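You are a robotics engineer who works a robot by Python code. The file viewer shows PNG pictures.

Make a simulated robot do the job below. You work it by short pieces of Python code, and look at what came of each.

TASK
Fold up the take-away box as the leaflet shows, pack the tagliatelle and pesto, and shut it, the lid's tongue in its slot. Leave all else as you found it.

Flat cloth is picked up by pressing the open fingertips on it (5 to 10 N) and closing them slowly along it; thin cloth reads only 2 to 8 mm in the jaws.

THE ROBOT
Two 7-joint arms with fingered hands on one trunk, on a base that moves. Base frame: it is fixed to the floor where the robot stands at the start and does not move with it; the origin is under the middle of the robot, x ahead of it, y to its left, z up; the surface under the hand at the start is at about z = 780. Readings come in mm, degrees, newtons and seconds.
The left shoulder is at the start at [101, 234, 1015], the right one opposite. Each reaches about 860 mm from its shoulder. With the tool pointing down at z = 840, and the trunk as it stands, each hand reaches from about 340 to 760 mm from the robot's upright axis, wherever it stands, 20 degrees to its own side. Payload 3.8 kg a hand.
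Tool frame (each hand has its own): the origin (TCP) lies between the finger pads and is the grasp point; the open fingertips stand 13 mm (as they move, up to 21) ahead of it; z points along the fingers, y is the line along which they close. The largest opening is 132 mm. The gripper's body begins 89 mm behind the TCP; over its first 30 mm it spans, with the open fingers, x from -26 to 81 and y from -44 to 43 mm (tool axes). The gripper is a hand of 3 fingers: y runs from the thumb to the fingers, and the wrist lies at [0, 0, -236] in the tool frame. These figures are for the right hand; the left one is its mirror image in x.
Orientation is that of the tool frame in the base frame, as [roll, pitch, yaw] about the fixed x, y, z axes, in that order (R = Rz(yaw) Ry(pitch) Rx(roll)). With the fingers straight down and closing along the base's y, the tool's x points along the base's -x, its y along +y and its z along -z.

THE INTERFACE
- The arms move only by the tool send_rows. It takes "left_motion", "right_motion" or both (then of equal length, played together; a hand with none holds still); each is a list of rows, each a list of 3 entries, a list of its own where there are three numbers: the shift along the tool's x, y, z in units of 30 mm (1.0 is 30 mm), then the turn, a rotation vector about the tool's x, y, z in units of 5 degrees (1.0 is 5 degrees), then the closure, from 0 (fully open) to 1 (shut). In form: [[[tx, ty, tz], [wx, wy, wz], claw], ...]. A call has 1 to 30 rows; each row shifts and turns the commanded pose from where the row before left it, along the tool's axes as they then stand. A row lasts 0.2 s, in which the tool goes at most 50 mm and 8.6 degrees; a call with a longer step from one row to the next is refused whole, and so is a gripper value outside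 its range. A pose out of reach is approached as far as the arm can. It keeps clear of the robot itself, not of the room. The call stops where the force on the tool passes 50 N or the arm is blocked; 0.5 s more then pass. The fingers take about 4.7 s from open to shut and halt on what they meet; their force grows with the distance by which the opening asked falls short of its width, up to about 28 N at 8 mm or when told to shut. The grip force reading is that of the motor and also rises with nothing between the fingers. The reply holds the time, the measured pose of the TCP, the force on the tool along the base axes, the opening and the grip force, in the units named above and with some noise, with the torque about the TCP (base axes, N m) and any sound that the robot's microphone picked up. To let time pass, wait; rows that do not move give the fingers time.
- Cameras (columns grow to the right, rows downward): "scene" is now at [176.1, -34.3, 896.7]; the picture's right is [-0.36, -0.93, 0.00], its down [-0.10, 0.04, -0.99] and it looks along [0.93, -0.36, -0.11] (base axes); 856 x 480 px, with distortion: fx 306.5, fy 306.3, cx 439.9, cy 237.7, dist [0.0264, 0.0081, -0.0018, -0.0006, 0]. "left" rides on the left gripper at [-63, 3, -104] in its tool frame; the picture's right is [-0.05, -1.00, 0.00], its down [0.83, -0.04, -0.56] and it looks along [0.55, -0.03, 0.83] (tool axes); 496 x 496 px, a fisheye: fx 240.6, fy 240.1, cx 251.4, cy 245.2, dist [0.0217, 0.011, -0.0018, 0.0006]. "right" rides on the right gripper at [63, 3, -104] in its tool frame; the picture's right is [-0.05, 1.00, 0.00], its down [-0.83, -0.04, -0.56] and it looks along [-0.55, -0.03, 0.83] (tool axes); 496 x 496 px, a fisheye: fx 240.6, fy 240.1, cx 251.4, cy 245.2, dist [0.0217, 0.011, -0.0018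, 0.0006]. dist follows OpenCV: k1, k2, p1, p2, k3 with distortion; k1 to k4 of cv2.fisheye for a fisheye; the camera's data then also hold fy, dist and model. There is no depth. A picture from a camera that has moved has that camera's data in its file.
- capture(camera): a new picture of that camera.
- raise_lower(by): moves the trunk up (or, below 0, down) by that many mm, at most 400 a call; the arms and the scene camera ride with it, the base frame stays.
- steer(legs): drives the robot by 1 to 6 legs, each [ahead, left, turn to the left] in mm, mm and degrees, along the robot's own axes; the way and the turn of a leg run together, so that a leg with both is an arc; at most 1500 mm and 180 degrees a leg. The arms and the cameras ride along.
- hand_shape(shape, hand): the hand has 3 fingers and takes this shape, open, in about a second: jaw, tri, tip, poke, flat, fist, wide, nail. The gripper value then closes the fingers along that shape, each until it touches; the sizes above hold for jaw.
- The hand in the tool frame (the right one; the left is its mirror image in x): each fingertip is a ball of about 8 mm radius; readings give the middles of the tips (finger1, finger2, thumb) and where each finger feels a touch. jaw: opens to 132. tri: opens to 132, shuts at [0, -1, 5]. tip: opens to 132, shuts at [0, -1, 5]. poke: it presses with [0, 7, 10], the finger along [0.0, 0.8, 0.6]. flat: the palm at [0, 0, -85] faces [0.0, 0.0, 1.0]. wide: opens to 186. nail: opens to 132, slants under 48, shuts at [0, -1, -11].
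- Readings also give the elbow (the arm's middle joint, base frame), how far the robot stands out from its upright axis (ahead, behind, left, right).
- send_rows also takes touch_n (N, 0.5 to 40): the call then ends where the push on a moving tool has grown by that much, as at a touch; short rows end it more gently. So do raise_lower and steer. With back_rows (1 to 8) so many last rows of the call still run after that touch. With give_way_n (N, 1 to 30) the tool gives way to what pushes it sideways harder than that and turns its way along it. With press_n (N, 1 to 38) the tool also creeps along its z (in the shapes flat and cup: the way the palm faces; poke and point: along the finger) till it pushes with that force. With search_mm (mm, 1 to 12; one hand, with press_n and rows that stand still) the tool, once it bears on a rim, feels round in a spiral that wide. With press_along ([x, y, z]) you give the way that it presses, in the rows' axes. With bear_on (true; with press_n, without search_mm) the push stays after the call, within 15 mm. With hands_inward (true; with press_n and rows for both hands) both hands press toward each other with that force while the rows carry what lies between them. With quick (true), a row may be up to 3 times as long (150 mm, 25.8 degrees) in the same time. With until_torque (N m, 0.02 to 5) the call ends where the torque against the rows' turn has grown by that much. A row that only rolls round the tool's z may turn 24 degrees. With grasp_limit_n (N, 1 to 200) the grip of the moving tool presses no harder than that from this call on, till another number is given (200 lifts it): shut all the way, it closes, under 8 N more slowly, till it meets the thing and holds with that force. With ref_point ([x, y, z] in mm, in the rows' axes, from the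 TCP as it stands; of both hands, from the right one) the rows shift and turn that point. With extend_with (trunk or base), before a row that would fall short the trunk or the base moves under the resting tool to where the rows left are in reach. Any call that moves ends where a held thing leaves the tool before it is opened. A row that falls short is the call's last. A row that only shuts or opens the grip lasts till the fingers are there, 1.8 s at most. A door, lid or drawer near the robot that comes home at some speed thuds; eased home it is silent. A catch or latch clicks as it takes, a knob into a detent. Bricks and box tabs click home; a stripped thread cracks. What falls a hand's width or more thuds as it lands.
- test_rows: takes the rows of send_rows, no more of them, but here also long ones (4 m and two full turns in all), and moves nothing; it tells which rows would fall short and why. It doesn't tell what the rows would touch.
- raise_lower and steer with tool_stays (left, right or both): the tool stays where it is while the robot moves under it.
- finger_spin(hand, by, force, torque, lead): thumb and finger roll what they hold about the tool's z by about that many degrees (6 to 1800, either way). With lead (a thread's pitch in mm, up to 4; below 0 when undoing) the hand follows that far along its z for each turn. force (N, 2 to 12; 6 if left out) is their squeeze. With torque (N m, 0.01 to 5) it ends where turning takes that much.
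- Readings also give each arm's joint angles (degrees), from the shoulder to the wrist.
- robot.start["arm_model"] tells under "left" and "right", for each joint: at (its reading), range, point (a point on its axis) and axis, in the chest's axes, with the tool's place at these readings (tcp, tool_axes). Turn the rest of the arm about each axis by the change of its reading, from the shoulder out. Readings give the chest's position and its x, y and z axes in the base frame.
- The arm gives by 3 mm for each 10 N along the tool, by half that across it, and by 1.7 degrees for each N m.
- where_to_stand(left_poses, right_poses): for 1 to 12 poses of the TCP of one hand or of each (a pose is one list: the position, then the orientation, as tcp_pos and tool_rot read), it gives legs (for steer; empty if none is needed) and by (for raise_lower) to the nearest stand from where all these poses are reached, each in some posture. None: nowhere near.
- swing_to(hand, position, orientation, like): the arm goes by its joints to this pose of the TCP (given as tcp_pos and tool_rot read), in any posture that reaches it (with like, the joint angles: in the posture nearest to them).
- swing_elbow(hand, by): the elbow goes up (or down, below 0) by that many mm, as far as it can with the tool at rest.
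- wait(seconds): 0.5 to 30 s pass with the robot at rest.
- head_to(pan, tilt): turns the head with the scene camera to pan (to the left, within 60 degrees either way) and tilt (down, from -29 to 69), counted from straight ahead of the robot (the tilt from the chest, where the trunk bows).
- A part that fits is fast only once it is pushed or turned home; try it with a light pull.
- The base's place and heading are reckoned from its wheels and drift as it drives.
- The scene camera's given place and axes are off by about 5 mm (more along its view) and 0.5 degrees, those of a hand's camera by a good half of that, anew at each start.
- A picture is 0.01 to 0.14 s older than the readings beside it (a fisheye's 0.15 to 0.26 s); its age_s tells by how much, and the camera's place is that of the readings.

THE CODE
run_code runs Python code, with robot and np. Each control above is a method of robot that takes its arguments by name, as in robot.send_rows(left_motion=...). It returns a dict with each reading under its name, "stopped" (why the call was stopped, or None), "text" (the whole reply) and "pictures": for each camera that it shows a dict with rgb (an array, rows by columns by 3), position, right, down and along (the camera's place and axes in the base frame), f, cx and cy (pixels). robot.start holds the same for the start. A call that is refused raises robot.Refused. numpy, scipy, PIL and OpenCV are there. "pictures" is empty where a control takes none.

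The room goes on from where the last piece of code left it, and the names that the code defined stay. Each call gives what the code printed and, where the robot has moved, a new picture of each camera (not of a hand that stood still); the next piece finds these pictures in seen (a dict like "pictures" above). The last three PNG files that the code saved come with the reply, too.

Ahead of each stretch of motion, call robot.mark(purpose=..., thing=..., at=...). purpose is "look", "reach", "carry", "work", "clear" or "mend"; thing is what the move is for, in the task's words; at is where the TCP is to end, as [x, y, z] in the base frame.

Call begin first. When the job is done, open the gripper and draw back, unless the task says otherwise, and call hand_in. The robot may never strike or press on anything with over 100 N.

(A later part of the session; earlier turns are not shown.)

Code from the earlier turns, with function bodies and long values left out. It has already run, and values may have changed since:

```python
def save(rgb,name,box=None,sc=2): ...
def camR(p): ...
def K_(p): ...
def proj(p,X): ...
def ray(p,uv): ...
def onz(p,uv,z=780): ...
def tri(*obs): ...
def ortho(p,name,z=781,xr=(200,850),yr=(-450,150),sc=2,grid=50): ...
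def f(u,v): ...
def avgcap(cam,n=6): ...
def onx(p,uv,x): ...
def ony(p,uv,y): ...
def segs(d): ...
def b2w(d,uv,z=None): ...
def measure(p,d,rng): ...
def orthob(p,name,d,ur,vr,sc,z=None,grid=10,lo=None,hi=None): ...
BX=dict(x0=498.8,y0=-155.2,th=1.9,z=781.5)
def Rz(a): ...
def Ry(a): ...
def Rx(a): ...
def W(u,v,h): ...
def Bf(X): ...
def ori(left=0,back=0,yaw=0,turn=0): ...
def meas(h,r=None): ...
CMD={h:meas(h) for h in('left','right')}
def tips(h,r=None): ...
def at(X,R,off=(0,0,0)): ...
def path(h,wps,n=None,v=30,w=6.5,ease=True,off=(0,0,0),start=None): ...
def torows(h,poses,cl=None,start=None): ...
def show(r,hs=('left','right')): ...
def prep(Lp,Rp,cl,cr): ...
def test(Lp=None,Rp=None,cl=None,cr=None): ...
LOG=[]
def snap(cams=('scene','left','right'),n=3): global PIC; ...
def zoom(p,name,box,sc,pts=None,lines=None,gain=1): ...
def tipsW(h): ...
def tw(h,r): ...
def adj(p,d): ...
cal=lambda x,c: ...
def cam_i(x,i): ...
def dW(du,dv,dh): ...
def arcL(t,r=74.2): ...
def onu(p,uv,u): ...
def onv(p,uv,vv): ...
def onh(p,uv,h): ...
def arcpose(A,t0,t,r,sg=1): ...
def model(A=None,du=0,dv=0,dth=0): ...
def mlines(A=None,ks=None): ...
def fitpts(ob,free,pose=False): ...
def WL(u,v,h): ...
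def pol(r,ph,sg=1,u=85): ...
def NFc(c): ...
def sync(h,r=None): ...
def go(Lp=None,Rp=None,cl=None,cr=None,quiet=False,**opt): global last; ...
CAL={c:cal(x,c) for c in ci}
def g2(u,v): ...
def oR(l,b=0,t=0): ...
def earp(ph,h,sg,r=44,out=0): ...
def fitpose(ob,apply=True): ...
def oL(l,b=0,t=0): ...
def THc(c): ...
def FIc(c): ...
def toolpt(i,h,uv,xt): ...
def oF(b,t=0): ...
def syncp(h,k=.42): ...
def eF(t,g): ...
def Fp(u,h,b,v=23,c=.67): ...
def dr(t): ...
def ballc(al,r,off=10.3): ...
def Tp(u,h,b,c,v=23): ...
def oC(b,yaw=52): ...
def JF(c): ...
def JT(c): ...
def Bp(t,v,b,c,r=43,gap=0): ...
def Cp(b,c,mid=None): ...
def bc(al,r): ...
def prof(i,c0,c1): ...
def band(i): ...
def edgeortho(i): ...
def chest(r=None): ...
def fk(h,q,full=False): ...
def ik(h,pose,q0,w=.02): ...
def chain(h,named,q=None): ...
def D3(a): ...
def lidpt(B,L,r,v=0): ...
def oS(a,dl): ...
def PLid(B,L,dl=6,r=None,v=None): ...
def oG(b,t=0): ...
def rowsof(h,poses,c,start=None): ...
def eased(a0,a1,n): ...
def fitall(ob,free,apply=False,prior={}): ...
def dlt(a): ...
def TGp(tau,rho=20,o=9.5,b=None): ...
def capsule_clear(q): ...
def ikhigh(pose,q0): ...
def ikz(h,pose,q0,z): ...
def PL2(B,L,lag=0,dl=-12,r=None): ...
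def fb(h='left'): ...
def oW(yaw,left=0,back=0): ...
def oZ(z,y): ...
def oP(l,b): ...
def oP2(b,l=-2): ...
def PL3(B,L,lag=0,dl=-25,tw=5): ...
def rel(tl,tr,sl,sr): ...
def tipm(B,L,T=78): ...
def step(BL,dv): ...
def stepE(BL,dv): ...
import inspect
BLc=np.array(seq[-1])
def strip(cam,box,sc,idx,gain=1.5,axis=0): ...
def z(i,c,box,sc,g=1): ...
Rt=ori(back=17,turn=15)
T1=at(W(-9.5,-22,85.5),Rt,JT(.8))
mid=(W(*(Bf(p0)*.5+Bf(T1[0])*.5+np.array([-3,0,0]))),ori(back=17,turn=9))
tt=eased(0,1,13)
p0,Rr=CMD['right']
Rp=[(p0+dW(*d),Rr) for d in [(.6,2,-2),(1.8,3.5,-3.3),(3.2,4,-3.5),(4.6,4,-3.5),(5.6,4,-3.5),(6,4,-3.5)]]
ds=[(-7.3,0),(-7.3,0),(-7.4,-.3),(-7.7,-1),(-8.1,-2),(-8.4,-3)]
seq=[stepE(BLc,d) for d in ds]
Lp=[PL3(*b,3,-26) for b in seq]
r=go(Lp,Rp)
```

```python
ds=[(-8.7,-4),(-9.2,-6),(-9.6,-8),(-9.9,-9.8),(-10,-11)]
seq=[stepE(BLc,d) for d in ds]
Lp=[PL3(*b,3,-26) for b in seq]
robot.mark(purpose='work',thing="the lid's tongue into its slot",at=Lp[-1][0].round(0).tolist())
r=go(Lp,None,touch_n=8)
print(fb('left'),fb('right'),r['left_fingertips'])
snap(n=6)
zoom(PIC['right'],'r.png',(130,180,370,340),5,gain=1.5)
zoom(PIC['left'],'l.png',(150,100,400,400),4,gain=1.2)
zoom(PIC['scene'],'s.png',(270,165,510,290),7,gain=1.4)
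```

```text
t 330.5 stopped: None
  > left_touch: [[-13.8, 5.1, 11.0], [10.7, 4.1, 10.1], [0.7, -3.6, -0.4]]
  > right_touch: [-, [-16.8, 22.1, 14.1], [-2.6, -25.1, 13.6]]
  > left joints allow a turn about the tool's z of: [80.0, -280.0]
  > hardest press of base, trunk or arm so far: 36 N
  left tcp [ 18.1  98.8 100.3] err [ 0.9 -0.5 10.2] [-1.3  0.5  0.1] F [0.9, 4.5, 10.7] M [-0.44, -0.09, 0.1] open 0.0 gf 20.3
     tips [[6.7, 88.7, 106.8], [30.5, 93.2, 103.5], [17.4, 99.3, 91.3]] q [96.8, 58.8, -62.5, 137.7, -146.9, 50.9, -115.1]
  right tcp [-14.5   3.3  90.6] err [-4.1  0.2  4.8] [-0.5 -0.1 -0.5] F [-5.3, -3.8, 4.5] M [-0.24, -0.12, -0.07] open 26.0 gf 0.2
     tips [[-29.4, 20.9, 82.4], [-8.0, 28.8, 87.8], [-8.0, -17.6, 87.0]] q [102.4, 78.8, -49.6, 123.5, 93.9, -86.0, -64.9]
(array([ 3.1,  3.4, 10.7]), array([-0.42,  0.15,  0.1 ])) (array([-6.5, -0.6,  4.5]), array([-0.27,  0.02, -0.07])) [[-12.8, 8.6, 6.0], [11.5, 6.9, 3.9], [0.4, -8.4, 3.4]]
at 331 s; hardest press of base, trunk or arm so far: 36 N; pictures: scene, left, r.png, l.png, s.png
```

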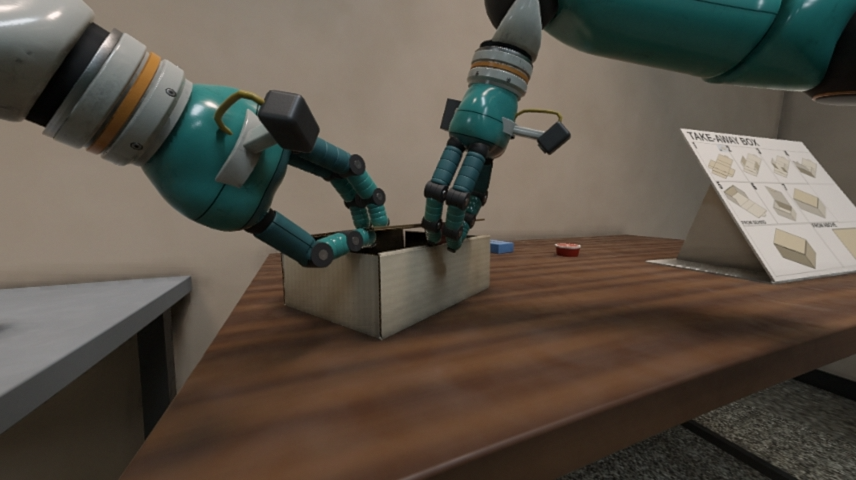

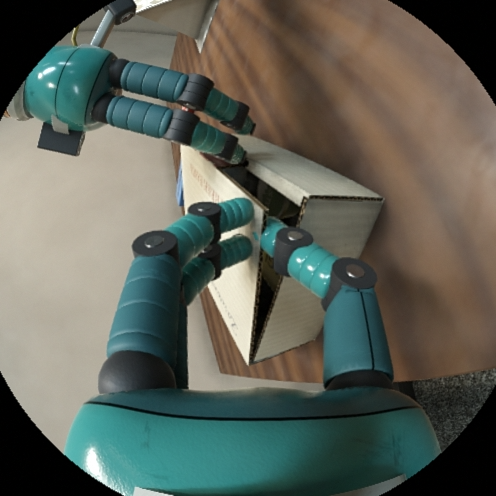

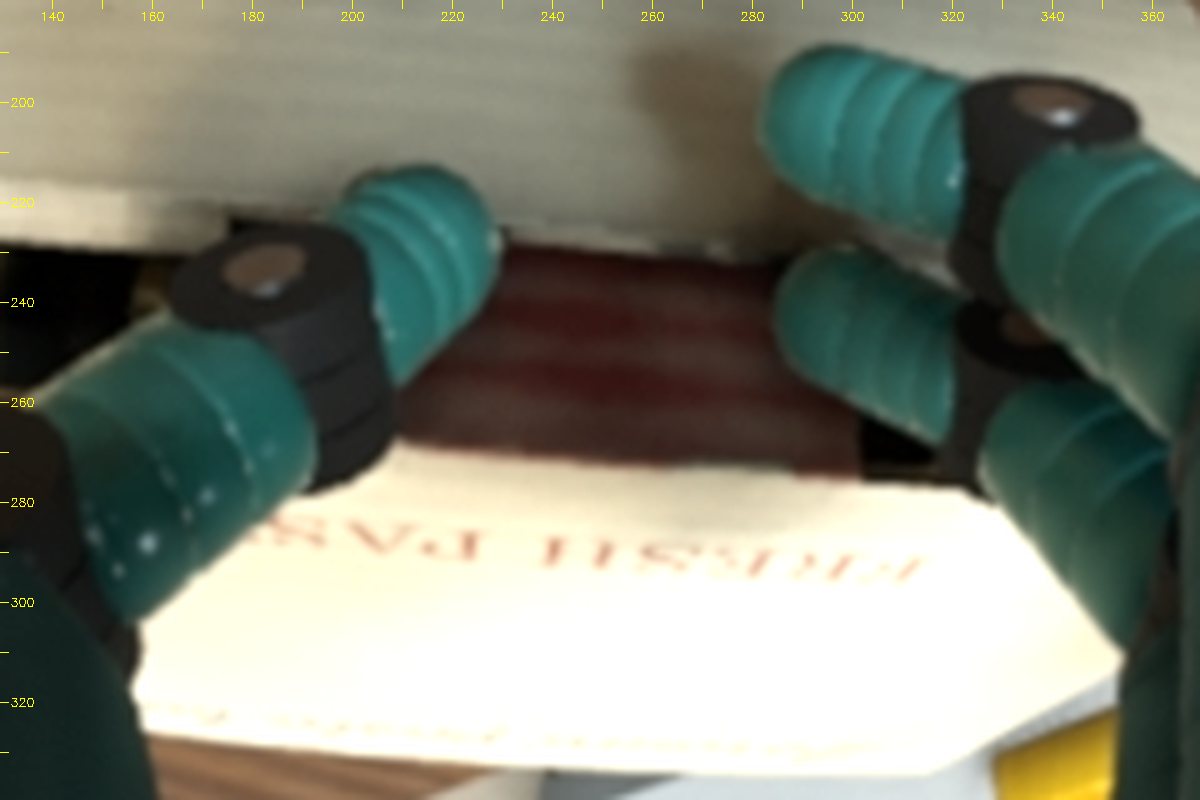

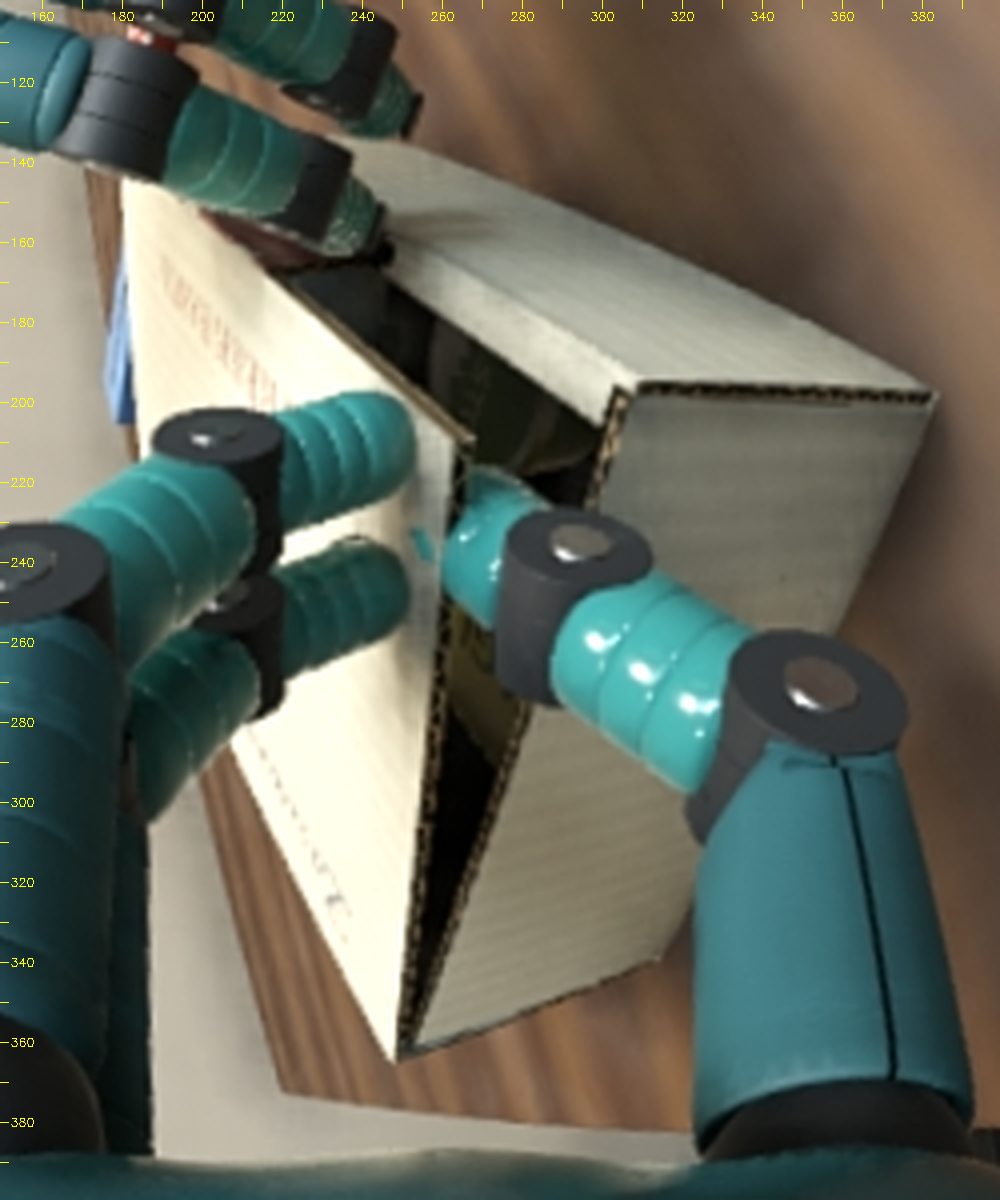

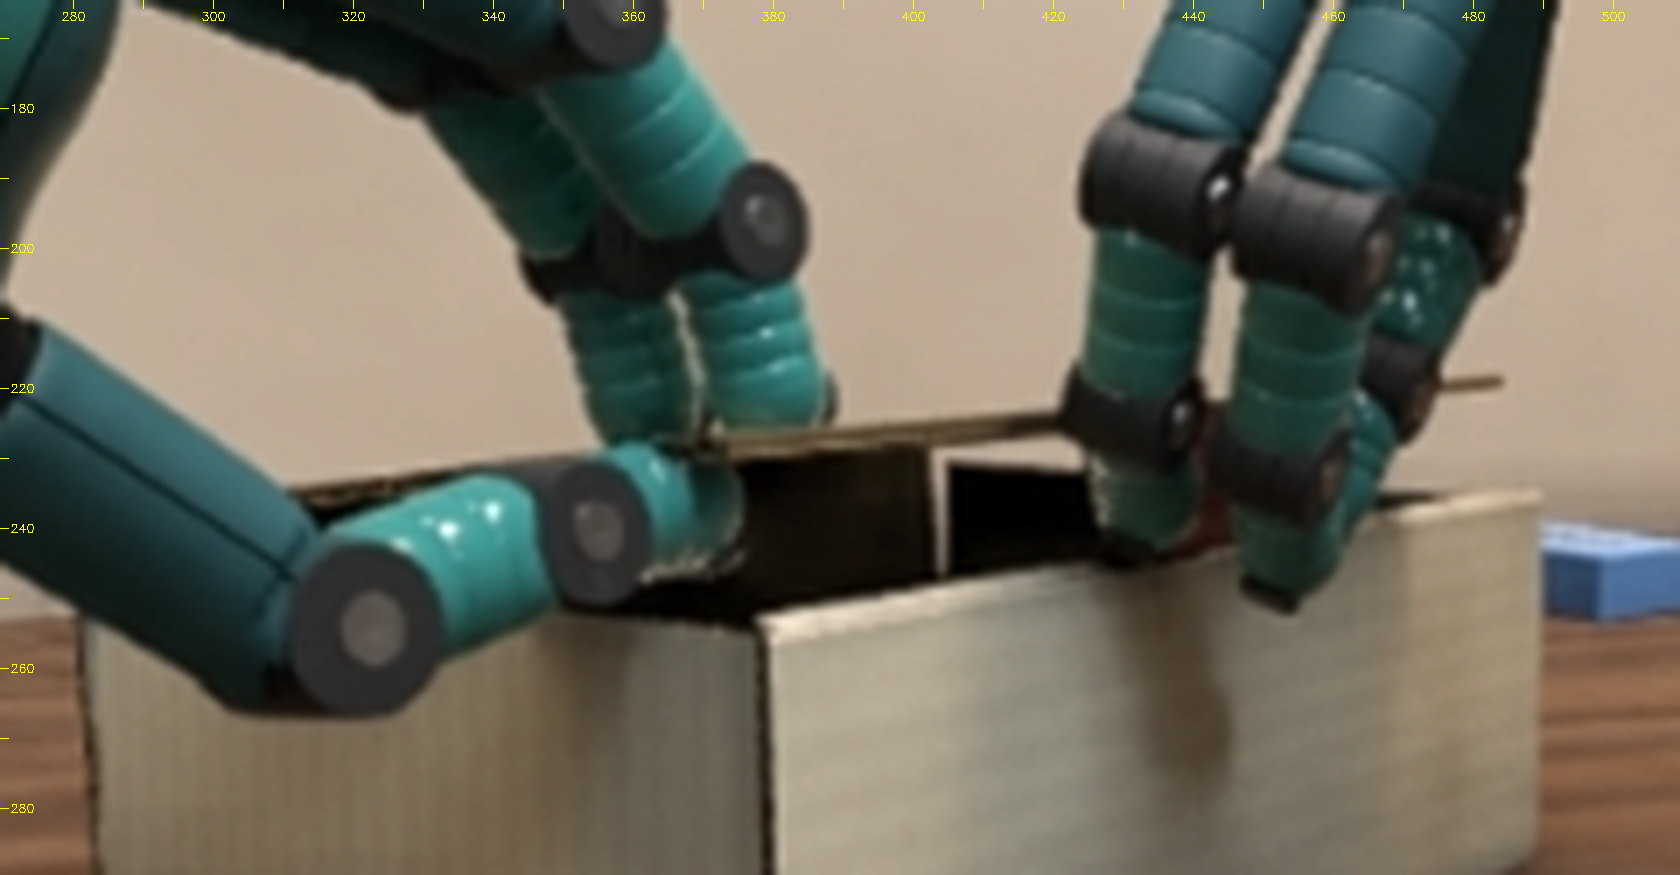

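```python
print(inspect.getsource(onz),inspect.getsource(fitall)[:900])
zoom(PIC['scene'],'s.png',(270,215,510,350),7,gain=1.4,lines=[(W(-1.3,108,0),W(-1.3,-108,0)),(W(-1.3,108,0),W(163,108,0))])
zoom(PIC['right'],'r.png',(50,130,410,350),4,gain=1.2,lines=[(W(-1.3,108,0),W(-1.3,-108,0))])
zoom(adj(LOG[81][1]['scene'],CAL['scene']),'s0.png',(270,215,510,350),7,gain=1.4,lines=[(W(-1.3,108,0),W(-1.3,-108,0)),(W(-1.3,108,0),W(163,108,0))])
```

```text
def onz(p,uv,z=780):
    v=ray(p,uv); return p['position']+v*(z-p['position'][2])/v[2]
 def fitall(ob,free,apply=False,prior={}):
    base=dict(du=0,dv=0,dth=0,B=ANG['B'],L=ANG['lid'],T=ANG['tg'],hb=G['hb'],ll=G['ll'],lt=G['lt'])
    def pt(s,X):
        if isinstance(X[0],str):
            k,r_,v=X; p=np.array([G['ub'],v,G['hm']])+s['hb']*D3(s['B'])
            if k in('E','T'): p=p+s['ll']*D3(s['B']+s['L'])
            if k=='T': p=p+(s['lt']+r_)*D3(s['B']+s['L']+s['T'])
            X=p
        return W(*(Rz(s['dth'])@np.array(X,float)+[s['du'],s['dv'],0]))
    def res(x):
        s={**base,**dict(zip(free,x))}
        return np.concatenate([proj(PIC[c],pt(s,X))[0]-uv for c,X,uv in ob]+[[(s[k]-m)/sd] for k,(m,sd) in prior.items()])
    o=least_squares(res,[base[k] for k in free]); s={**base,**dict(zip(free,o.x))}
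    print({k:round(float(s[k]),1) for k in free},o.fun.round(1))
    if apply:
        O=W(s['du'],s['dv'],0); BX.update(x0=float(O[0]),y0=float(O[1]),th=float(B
at 331 s; hardest press of base, trunk or arm so far: 36 N; pictures: s.png, r.png, s0.png
```

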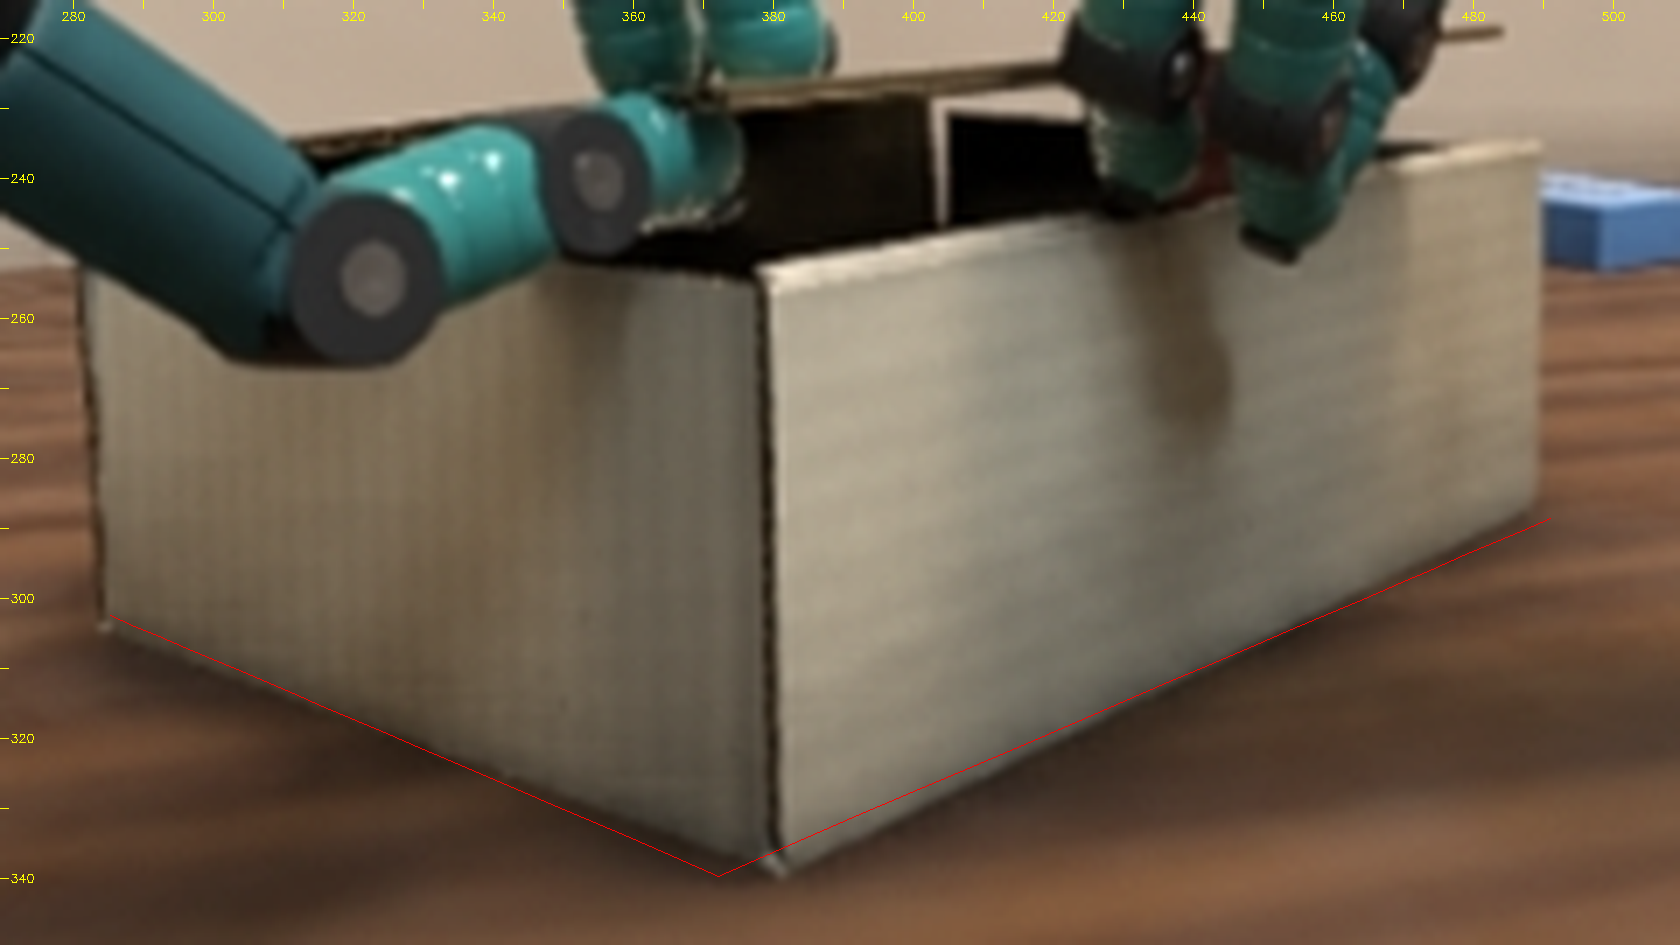

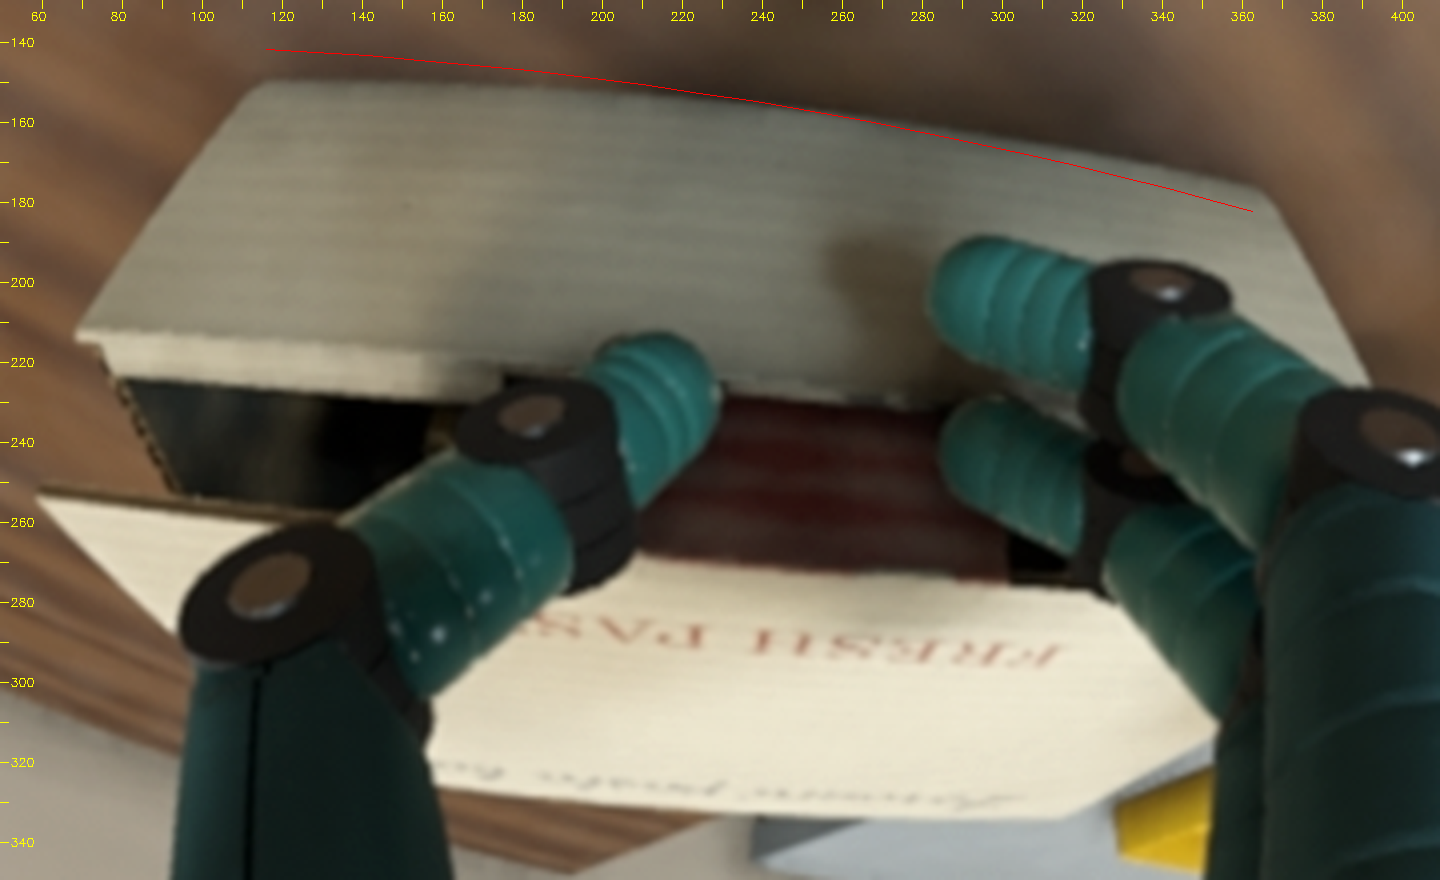

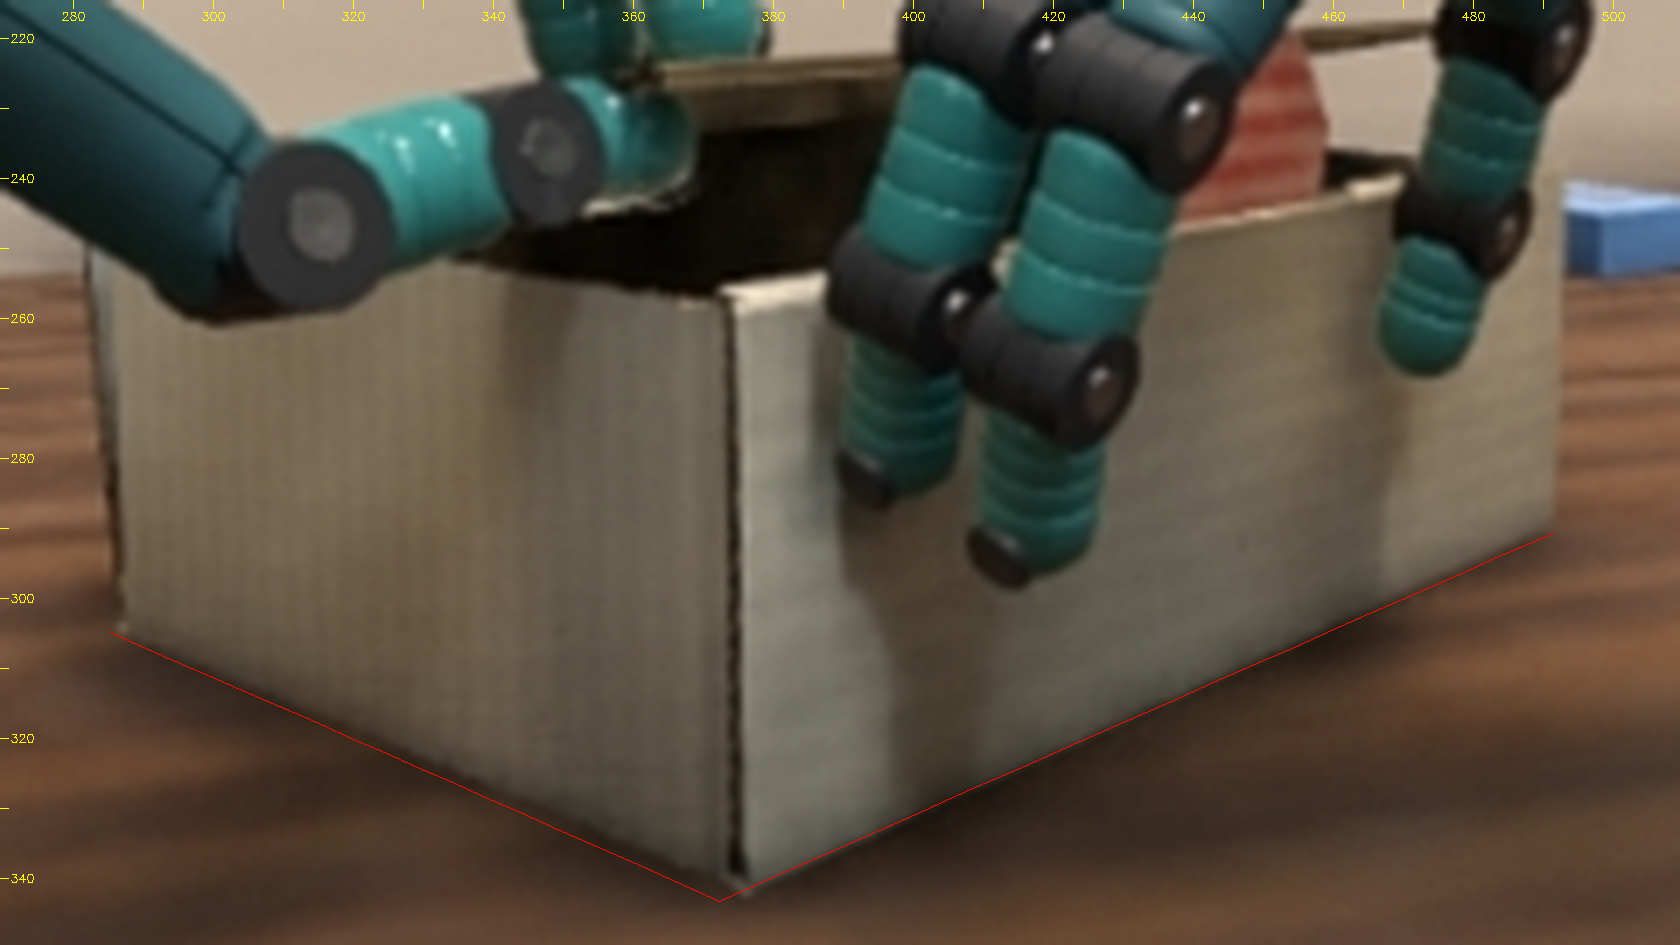

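```python
BXold=dict(BX)
ob=[('scene',(-1.3,107,0),(381.5,340)),('scene',(-1.3,-107,0),(489,287)),('scene',(163,107,0),(284,305)),('right',(-1.3,-107,0),(114,150)),('right',(-1.3,107,0),(365,177)),('right',(-1,-107,76.5),(68,213)),('left',(-1.3,107,0),(384,197)),('left',(0,107,76.5),(307,197))]
fitall(ob,['du','dv','dth'],apply=True); print(BX, W(81,0,0))
print(tips('left').round(1),tips('right').round(1),Bf(CMD['right'][0]).round(1),Bf(CMD['left'][0]).round(1))
wps=[(W(-22,2,95),ori(back=16,turn=9)),(W(-19,-6,115),ori(back=12,turn=5)),(W(7,-13,123),ori(back=8,turn=2)),(W(30,-16,113.5),ori(back=4,turn=0))]
Rp=path('right',wps,n=14)
cs=np.maximum(.8-np.arange(1,15)*.2/4.7,.15)
for (p,R),c in zip(Rp,cs): print(Bf(p+R@JT(c)).round(0),Bf(p+R@(JF(c)+[-12,0,0])).round(0),Bf(p+R@(JF(c)+[12,0,0])).round(0))
_=test(None,Rp)
```

```text
{'du': 0.1, 'dv': -3.8, 'dth': 3.9} [ 0.4 -0.1 -1.5  0.3 -0.8  0.   0.3 -0.6 -3.4 -2.1  0.8 -1.2  0.9  0.6  0.1  0.3]
{'x0': 497.05640430396784, 'y0': -166.46956151156328, 'th': 34.33751926765353, 'z': 782.4}
{'x0': 497.05640430396784, 'y0': -166.46956151156328, 'th': 34.33751926765353, 'z': 782.4} [ 563.94 -120.78  780.  ]
[[ 12.9  91.9 106.8]
 [ 36.9  94.8 103.5]
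 [ 24.3 101.7  91.3]] [[-27.7  26.6  82.4]
 [ -5.8  33.1  87.8]
 [ -9.  -13.2  87. ]] [-10.    7.7  85.8] [ 24.1 101.7  90.1]
[ -8. -18.  84.] [-5. 33. 86.] [-28.  28.  79.]
[-14. -24.  88.] [-12.  33.  90.] [-34.  29.  83.]
[-17. -29.  92.] [-14.  33.  95.] [-37.  30.  88.]
[-17. -34.  99.] [-14.  33. 101.] [-37.  30.  95.]
[-17. -39. 105.] [-13.  33. 107.] [-36.  31. 101.]
[-15. -44. 110.] [-10.  34. 112.] [-34.  32. 107.]
[-12. -49. 113.] [ -6.  35. 115.] [-30.  33. 110.]
[ -6. -54. 116.] [  1.  35. 117.] [-23.  34. 113.]
[  2. -59. 118.] [  9.  36. 119.] [-15.  35. 115.]
[  9. -63. 119.] [ 17.  37. 120.] [ -6.  36. 116.]
[ 15. -67. 118.] [ 25.  39. 119.] [  1.  38. 116.]
[ 21. -71. 116.] [ 32.  40. 116.] [  8.  40. 114.]
[ 28. -74. 112.] [ 39.  42. 112.] [ 15.  42. 110.]
[ 30. -78. 110.] [ 42.  45. 109.] [ 18.  45. 108.]
every row is in reach
right fingertips at the last pose, as now bent (base frame): [[509.0, -153.0, 889.0], [528.0, -138.0, 890.0], [543.0, -182.0, 891.0]]
at 331 s; hardest press of base, trunk or arm so far: 36 N; pictures: scene
```

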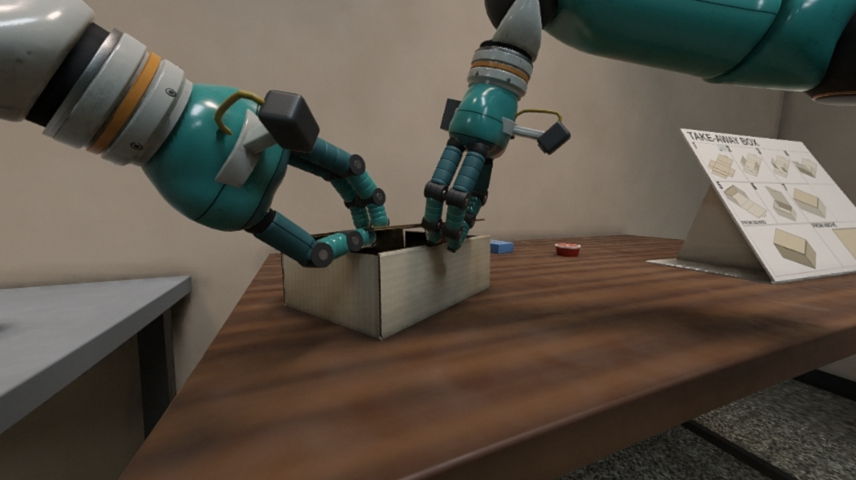

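```python
pl,Rl=CMD['left']
Lp=[(pl+dW(*d),Rl) for d in [(0,0,2.5),(.3,0,4.3),(.5,0,4.7)]]
robot.mark(purpose='reach',thing="the lid, to press it shut",at=Rp[-1][0].round(0).tolist())
r=go(Lp,Rp,cr=list(np.maximum(cs-.03,.15)))
print(fb('left'),fb('right'),r['left_fingertips'])
snap(n=6)
zoom(PIC['left'],'l.png',(130,80,400,400),4,gain=1.2)
zoom(PIC['scene'],'s.png',(270,165,510,290),7,gain=1.4)
```

```text
t 333.8 stopped: None
  > left_touch: [[-12.8, 2.9, 9.8], [10.6, 2.3, 9.0], [0.2, -3.9, 0.0]]
  > left joints allow a turn about the tool's z of: [90.0, -280.0]
  > right joints allow a turn about the tool's z of: [230.0, -110.0]
  > hardest press of base, trunk or arm so far: 36 N
  left tcp [ 25.  100.2 101.2] err [ 0.5 -1.5  6.4] [-0.8  1.   0.1] F [-0.3, 1.0, 1.4] M [-0.4, -0.11, 0.03] open 0.0 gf 19.8
     tips [[13.8, 91.8, 106.2], [37.0, 93.8, 104.3], [23.9, 100.7, 91.3]] q [97.3, 58.8, -62.6, 137.6, -146.0, 51.2, -115.3]
  right tcp [ 28.8 -16.4 115.4] err [-1.2 -0.4  1.9] [-0.1  0.5 -0.1] F [0.3, 0.0, 0.2] M [-0.02, 0.02, -0.01] open 104.9 gf 0.0
     tips [[16.7, 45.6, 110.2], [41.5, 46.9, 111.3], [28.9, -79.7, 111.3]] q [113.1, 65.0, -55.3, 101.4, 96.1, -103.1, -60.7]
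(array([0.3, 1. , 1.4]), array([-0.39,  0.13,  0.03])) (array([ 0.2, -0.2,  0.2]), array([-0.01,  0.03, -0.01])) [[-11.8, 7.0, 5.8], [11.5, 6.9, 3.9], [0.0, -9.1, 4.0]]
at 334 s; hardest press of base, trunk or arm so far: 36 N; pictures: scene, right, l.png, s.png
```

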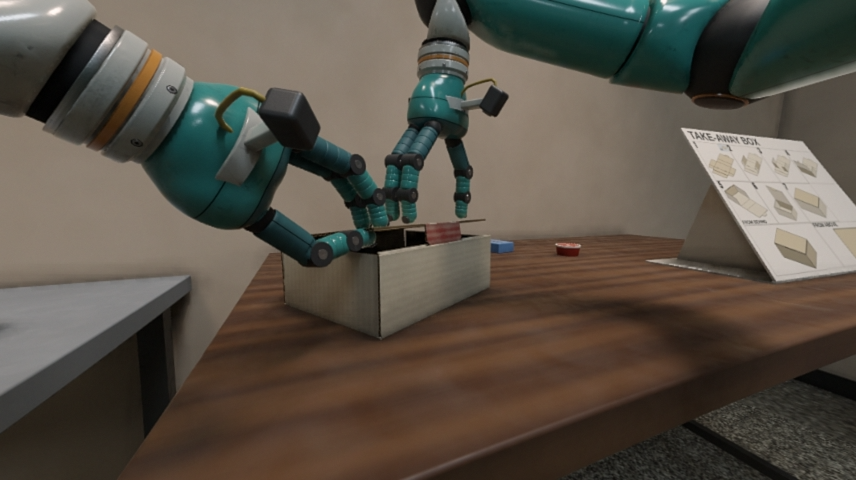

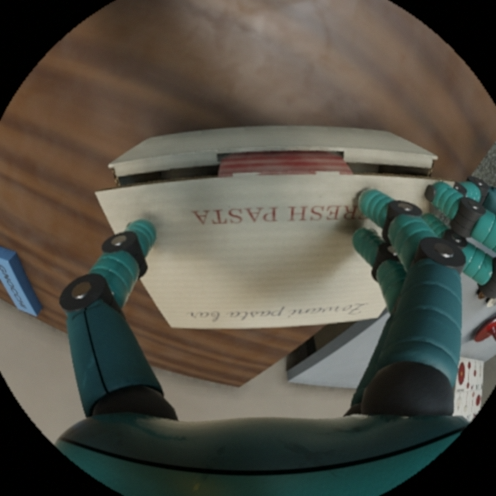

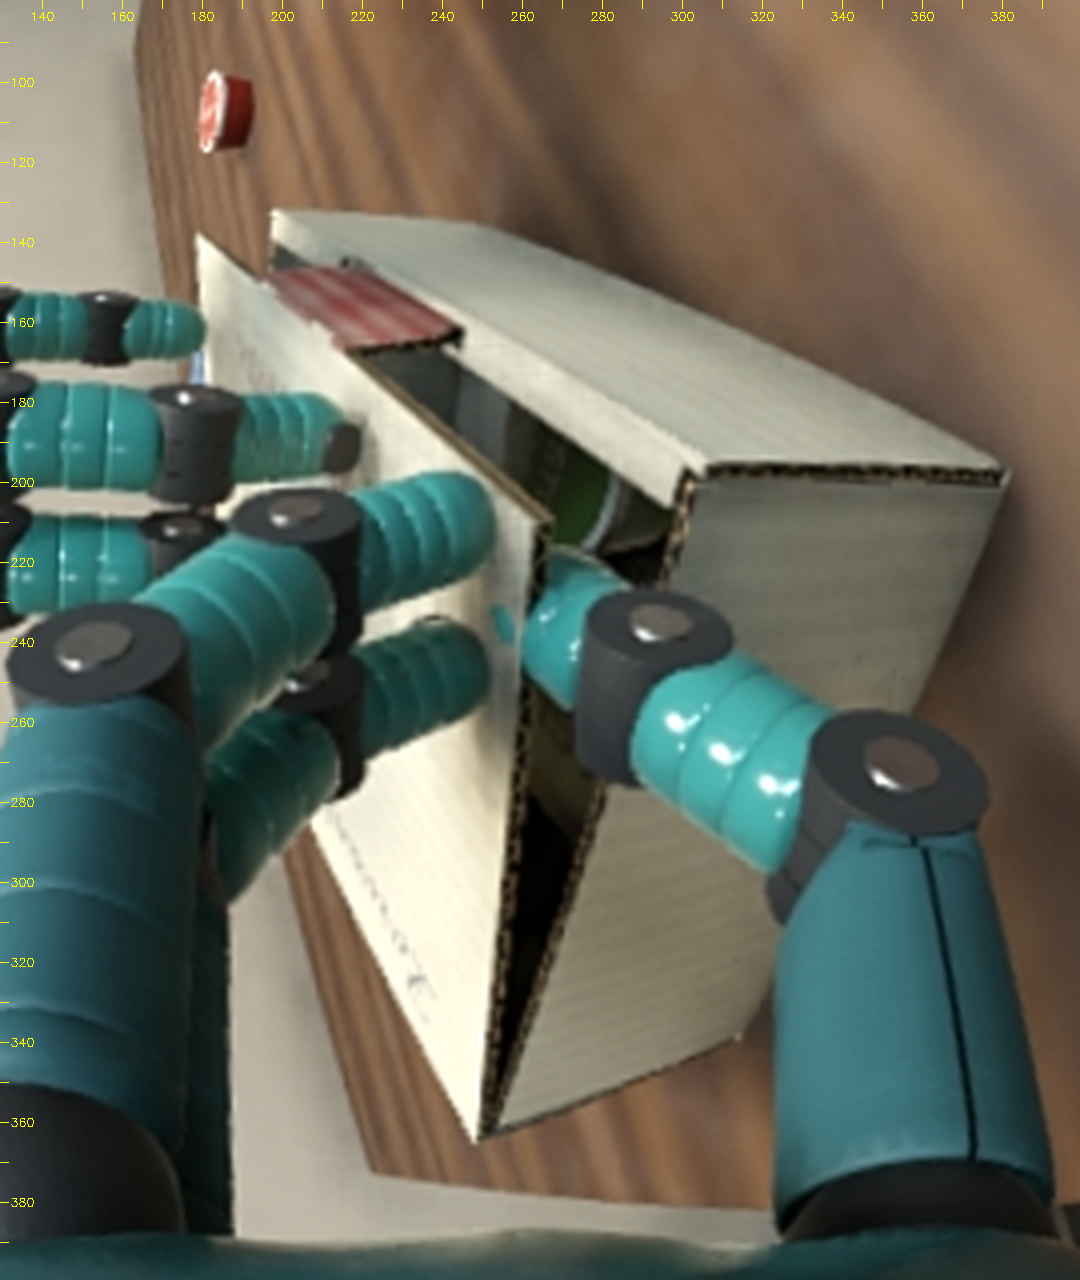

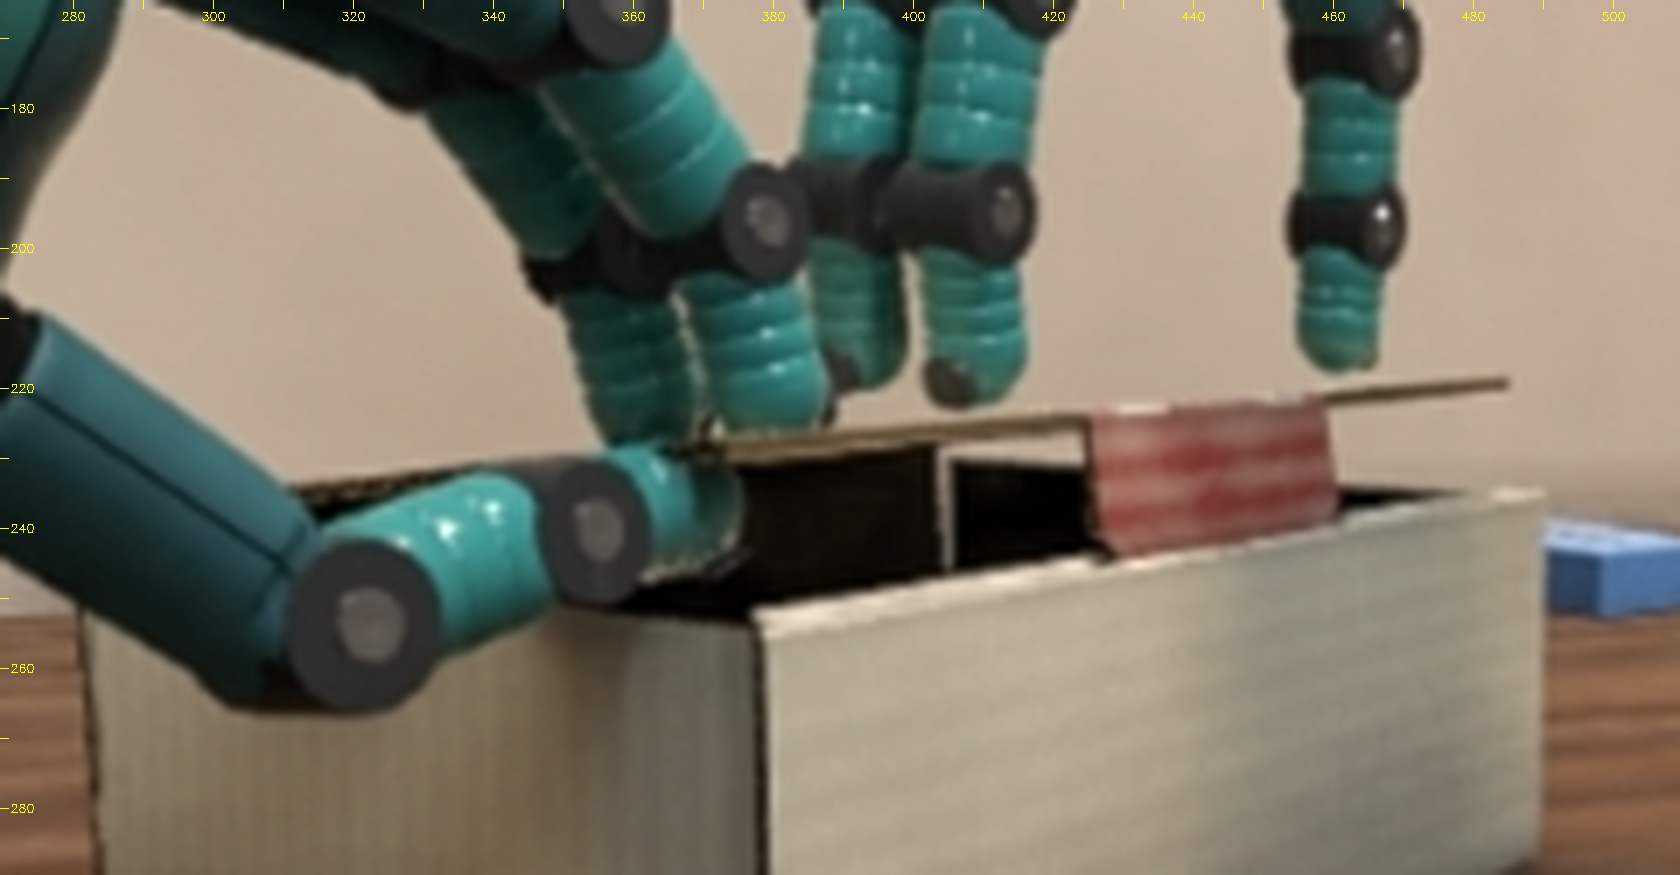

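```python
pl,Rl=CMD['left']
spec=[(0,0,.8,0),(0,0,2,0),(0,2,2.2,-.3),(0,9,2.2,-2),(0,18,2.4,-5),(1,30,4,-9),(4,45,12,-14),(8,60,25,-19),(12,71,38,-23),(14,76,45,-25)]
Lp=[(pl+dW(a,b,c),Rz(d)@Rl) for a,b,c,d in spec]
pr,Rr=CMD['right']
Rp=[(pr+dW(0,0,d),Rr) for d in (-1,-2)]
t=test(Lp,Rp)
if 'every row is in reach' in t['text']:
    robot.mark(purpose='clear',thing="the lid's left edge",at=Lp[-1][0].round(0).tolist())
    r=go(Lp,Rp,cl=[.92]*6+[.88,.84,.8,.76])
    print(fb('left'),fb('right'),r['left_elbow'])
    snap(n=6)
    zoom(PIC['scene'],'s.png',(270,165,510,290),7,gain=1.4)
    zoom(PIC['right'],'r.png',(180,125,380,205),7,gain=1.2)
```

```text
every row is in reach
left fingertips at the last pose, as now bent (base frame): [[421.0, -8.0, 930.0], [444.0, -3.0, 928.0], [429.0, 1.0, 915.0]]
right fingertips at the last pose, as now bent (base frame): [[486.0, -119.0, 887.0], [506.0, -105.0, 889.0], [566.0, -216.0, 889.0]]
t 337.4 stopped: None
  > right_touch: [[16.0, 67.4, 12.1], -, -]
  > left joints allow a turn about the tool's z of: [80.0, -300.0]
  > right joints allow a turn about the tool's z of: [230.0, -110.0]
  > hardest press of base, trunk or arm so far: 36 N
  left tcp [ 38.7 175.4 146. ] err [ 0.2 -2.3  6.2] [-0.6  0.7  0.1] F [-0.2, -0.4, -0.3] M [-0.01, 0.0, 0.01] open 32.0 gf 0.1
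     tips [[23.5, 165.9, 166.6], [45.0, 155.6, 164.0], [39.7, 182.9, 122.0]] q [162.2, 76.2, -136.7, 131.7, -134.7, -14.3, -121.0]
  right tcp [ 28.  -16.6 112.8] err [-2.  -0.6  1.3] [ 0.1  0.6 -0.1] F [0.4, -0.9, 2.8] M [0.09, 0.09, -0.01] open 108.0 gf 0.1
     tips [[16.2, 45.8, 107.9], [40.7, 46.7, 108.9], [27.4, -80.7, 108.7]] q [113.1, 65.1, -55.4, 101.4, 96.2, -102.8, -60.8]
(array([-0.4, -0.2, -0.3]), array([-0.01,  0.01,  0.01])) (array([-0.2, -1. ,  2.8]), array([ 0.13,  0.02, -0.01])) [285.3, 435.6, 1188.5]
at 337 s; hardest press of base, trunk or arm so far: 36 N; pictures: scene, left, s.png, r.png
```

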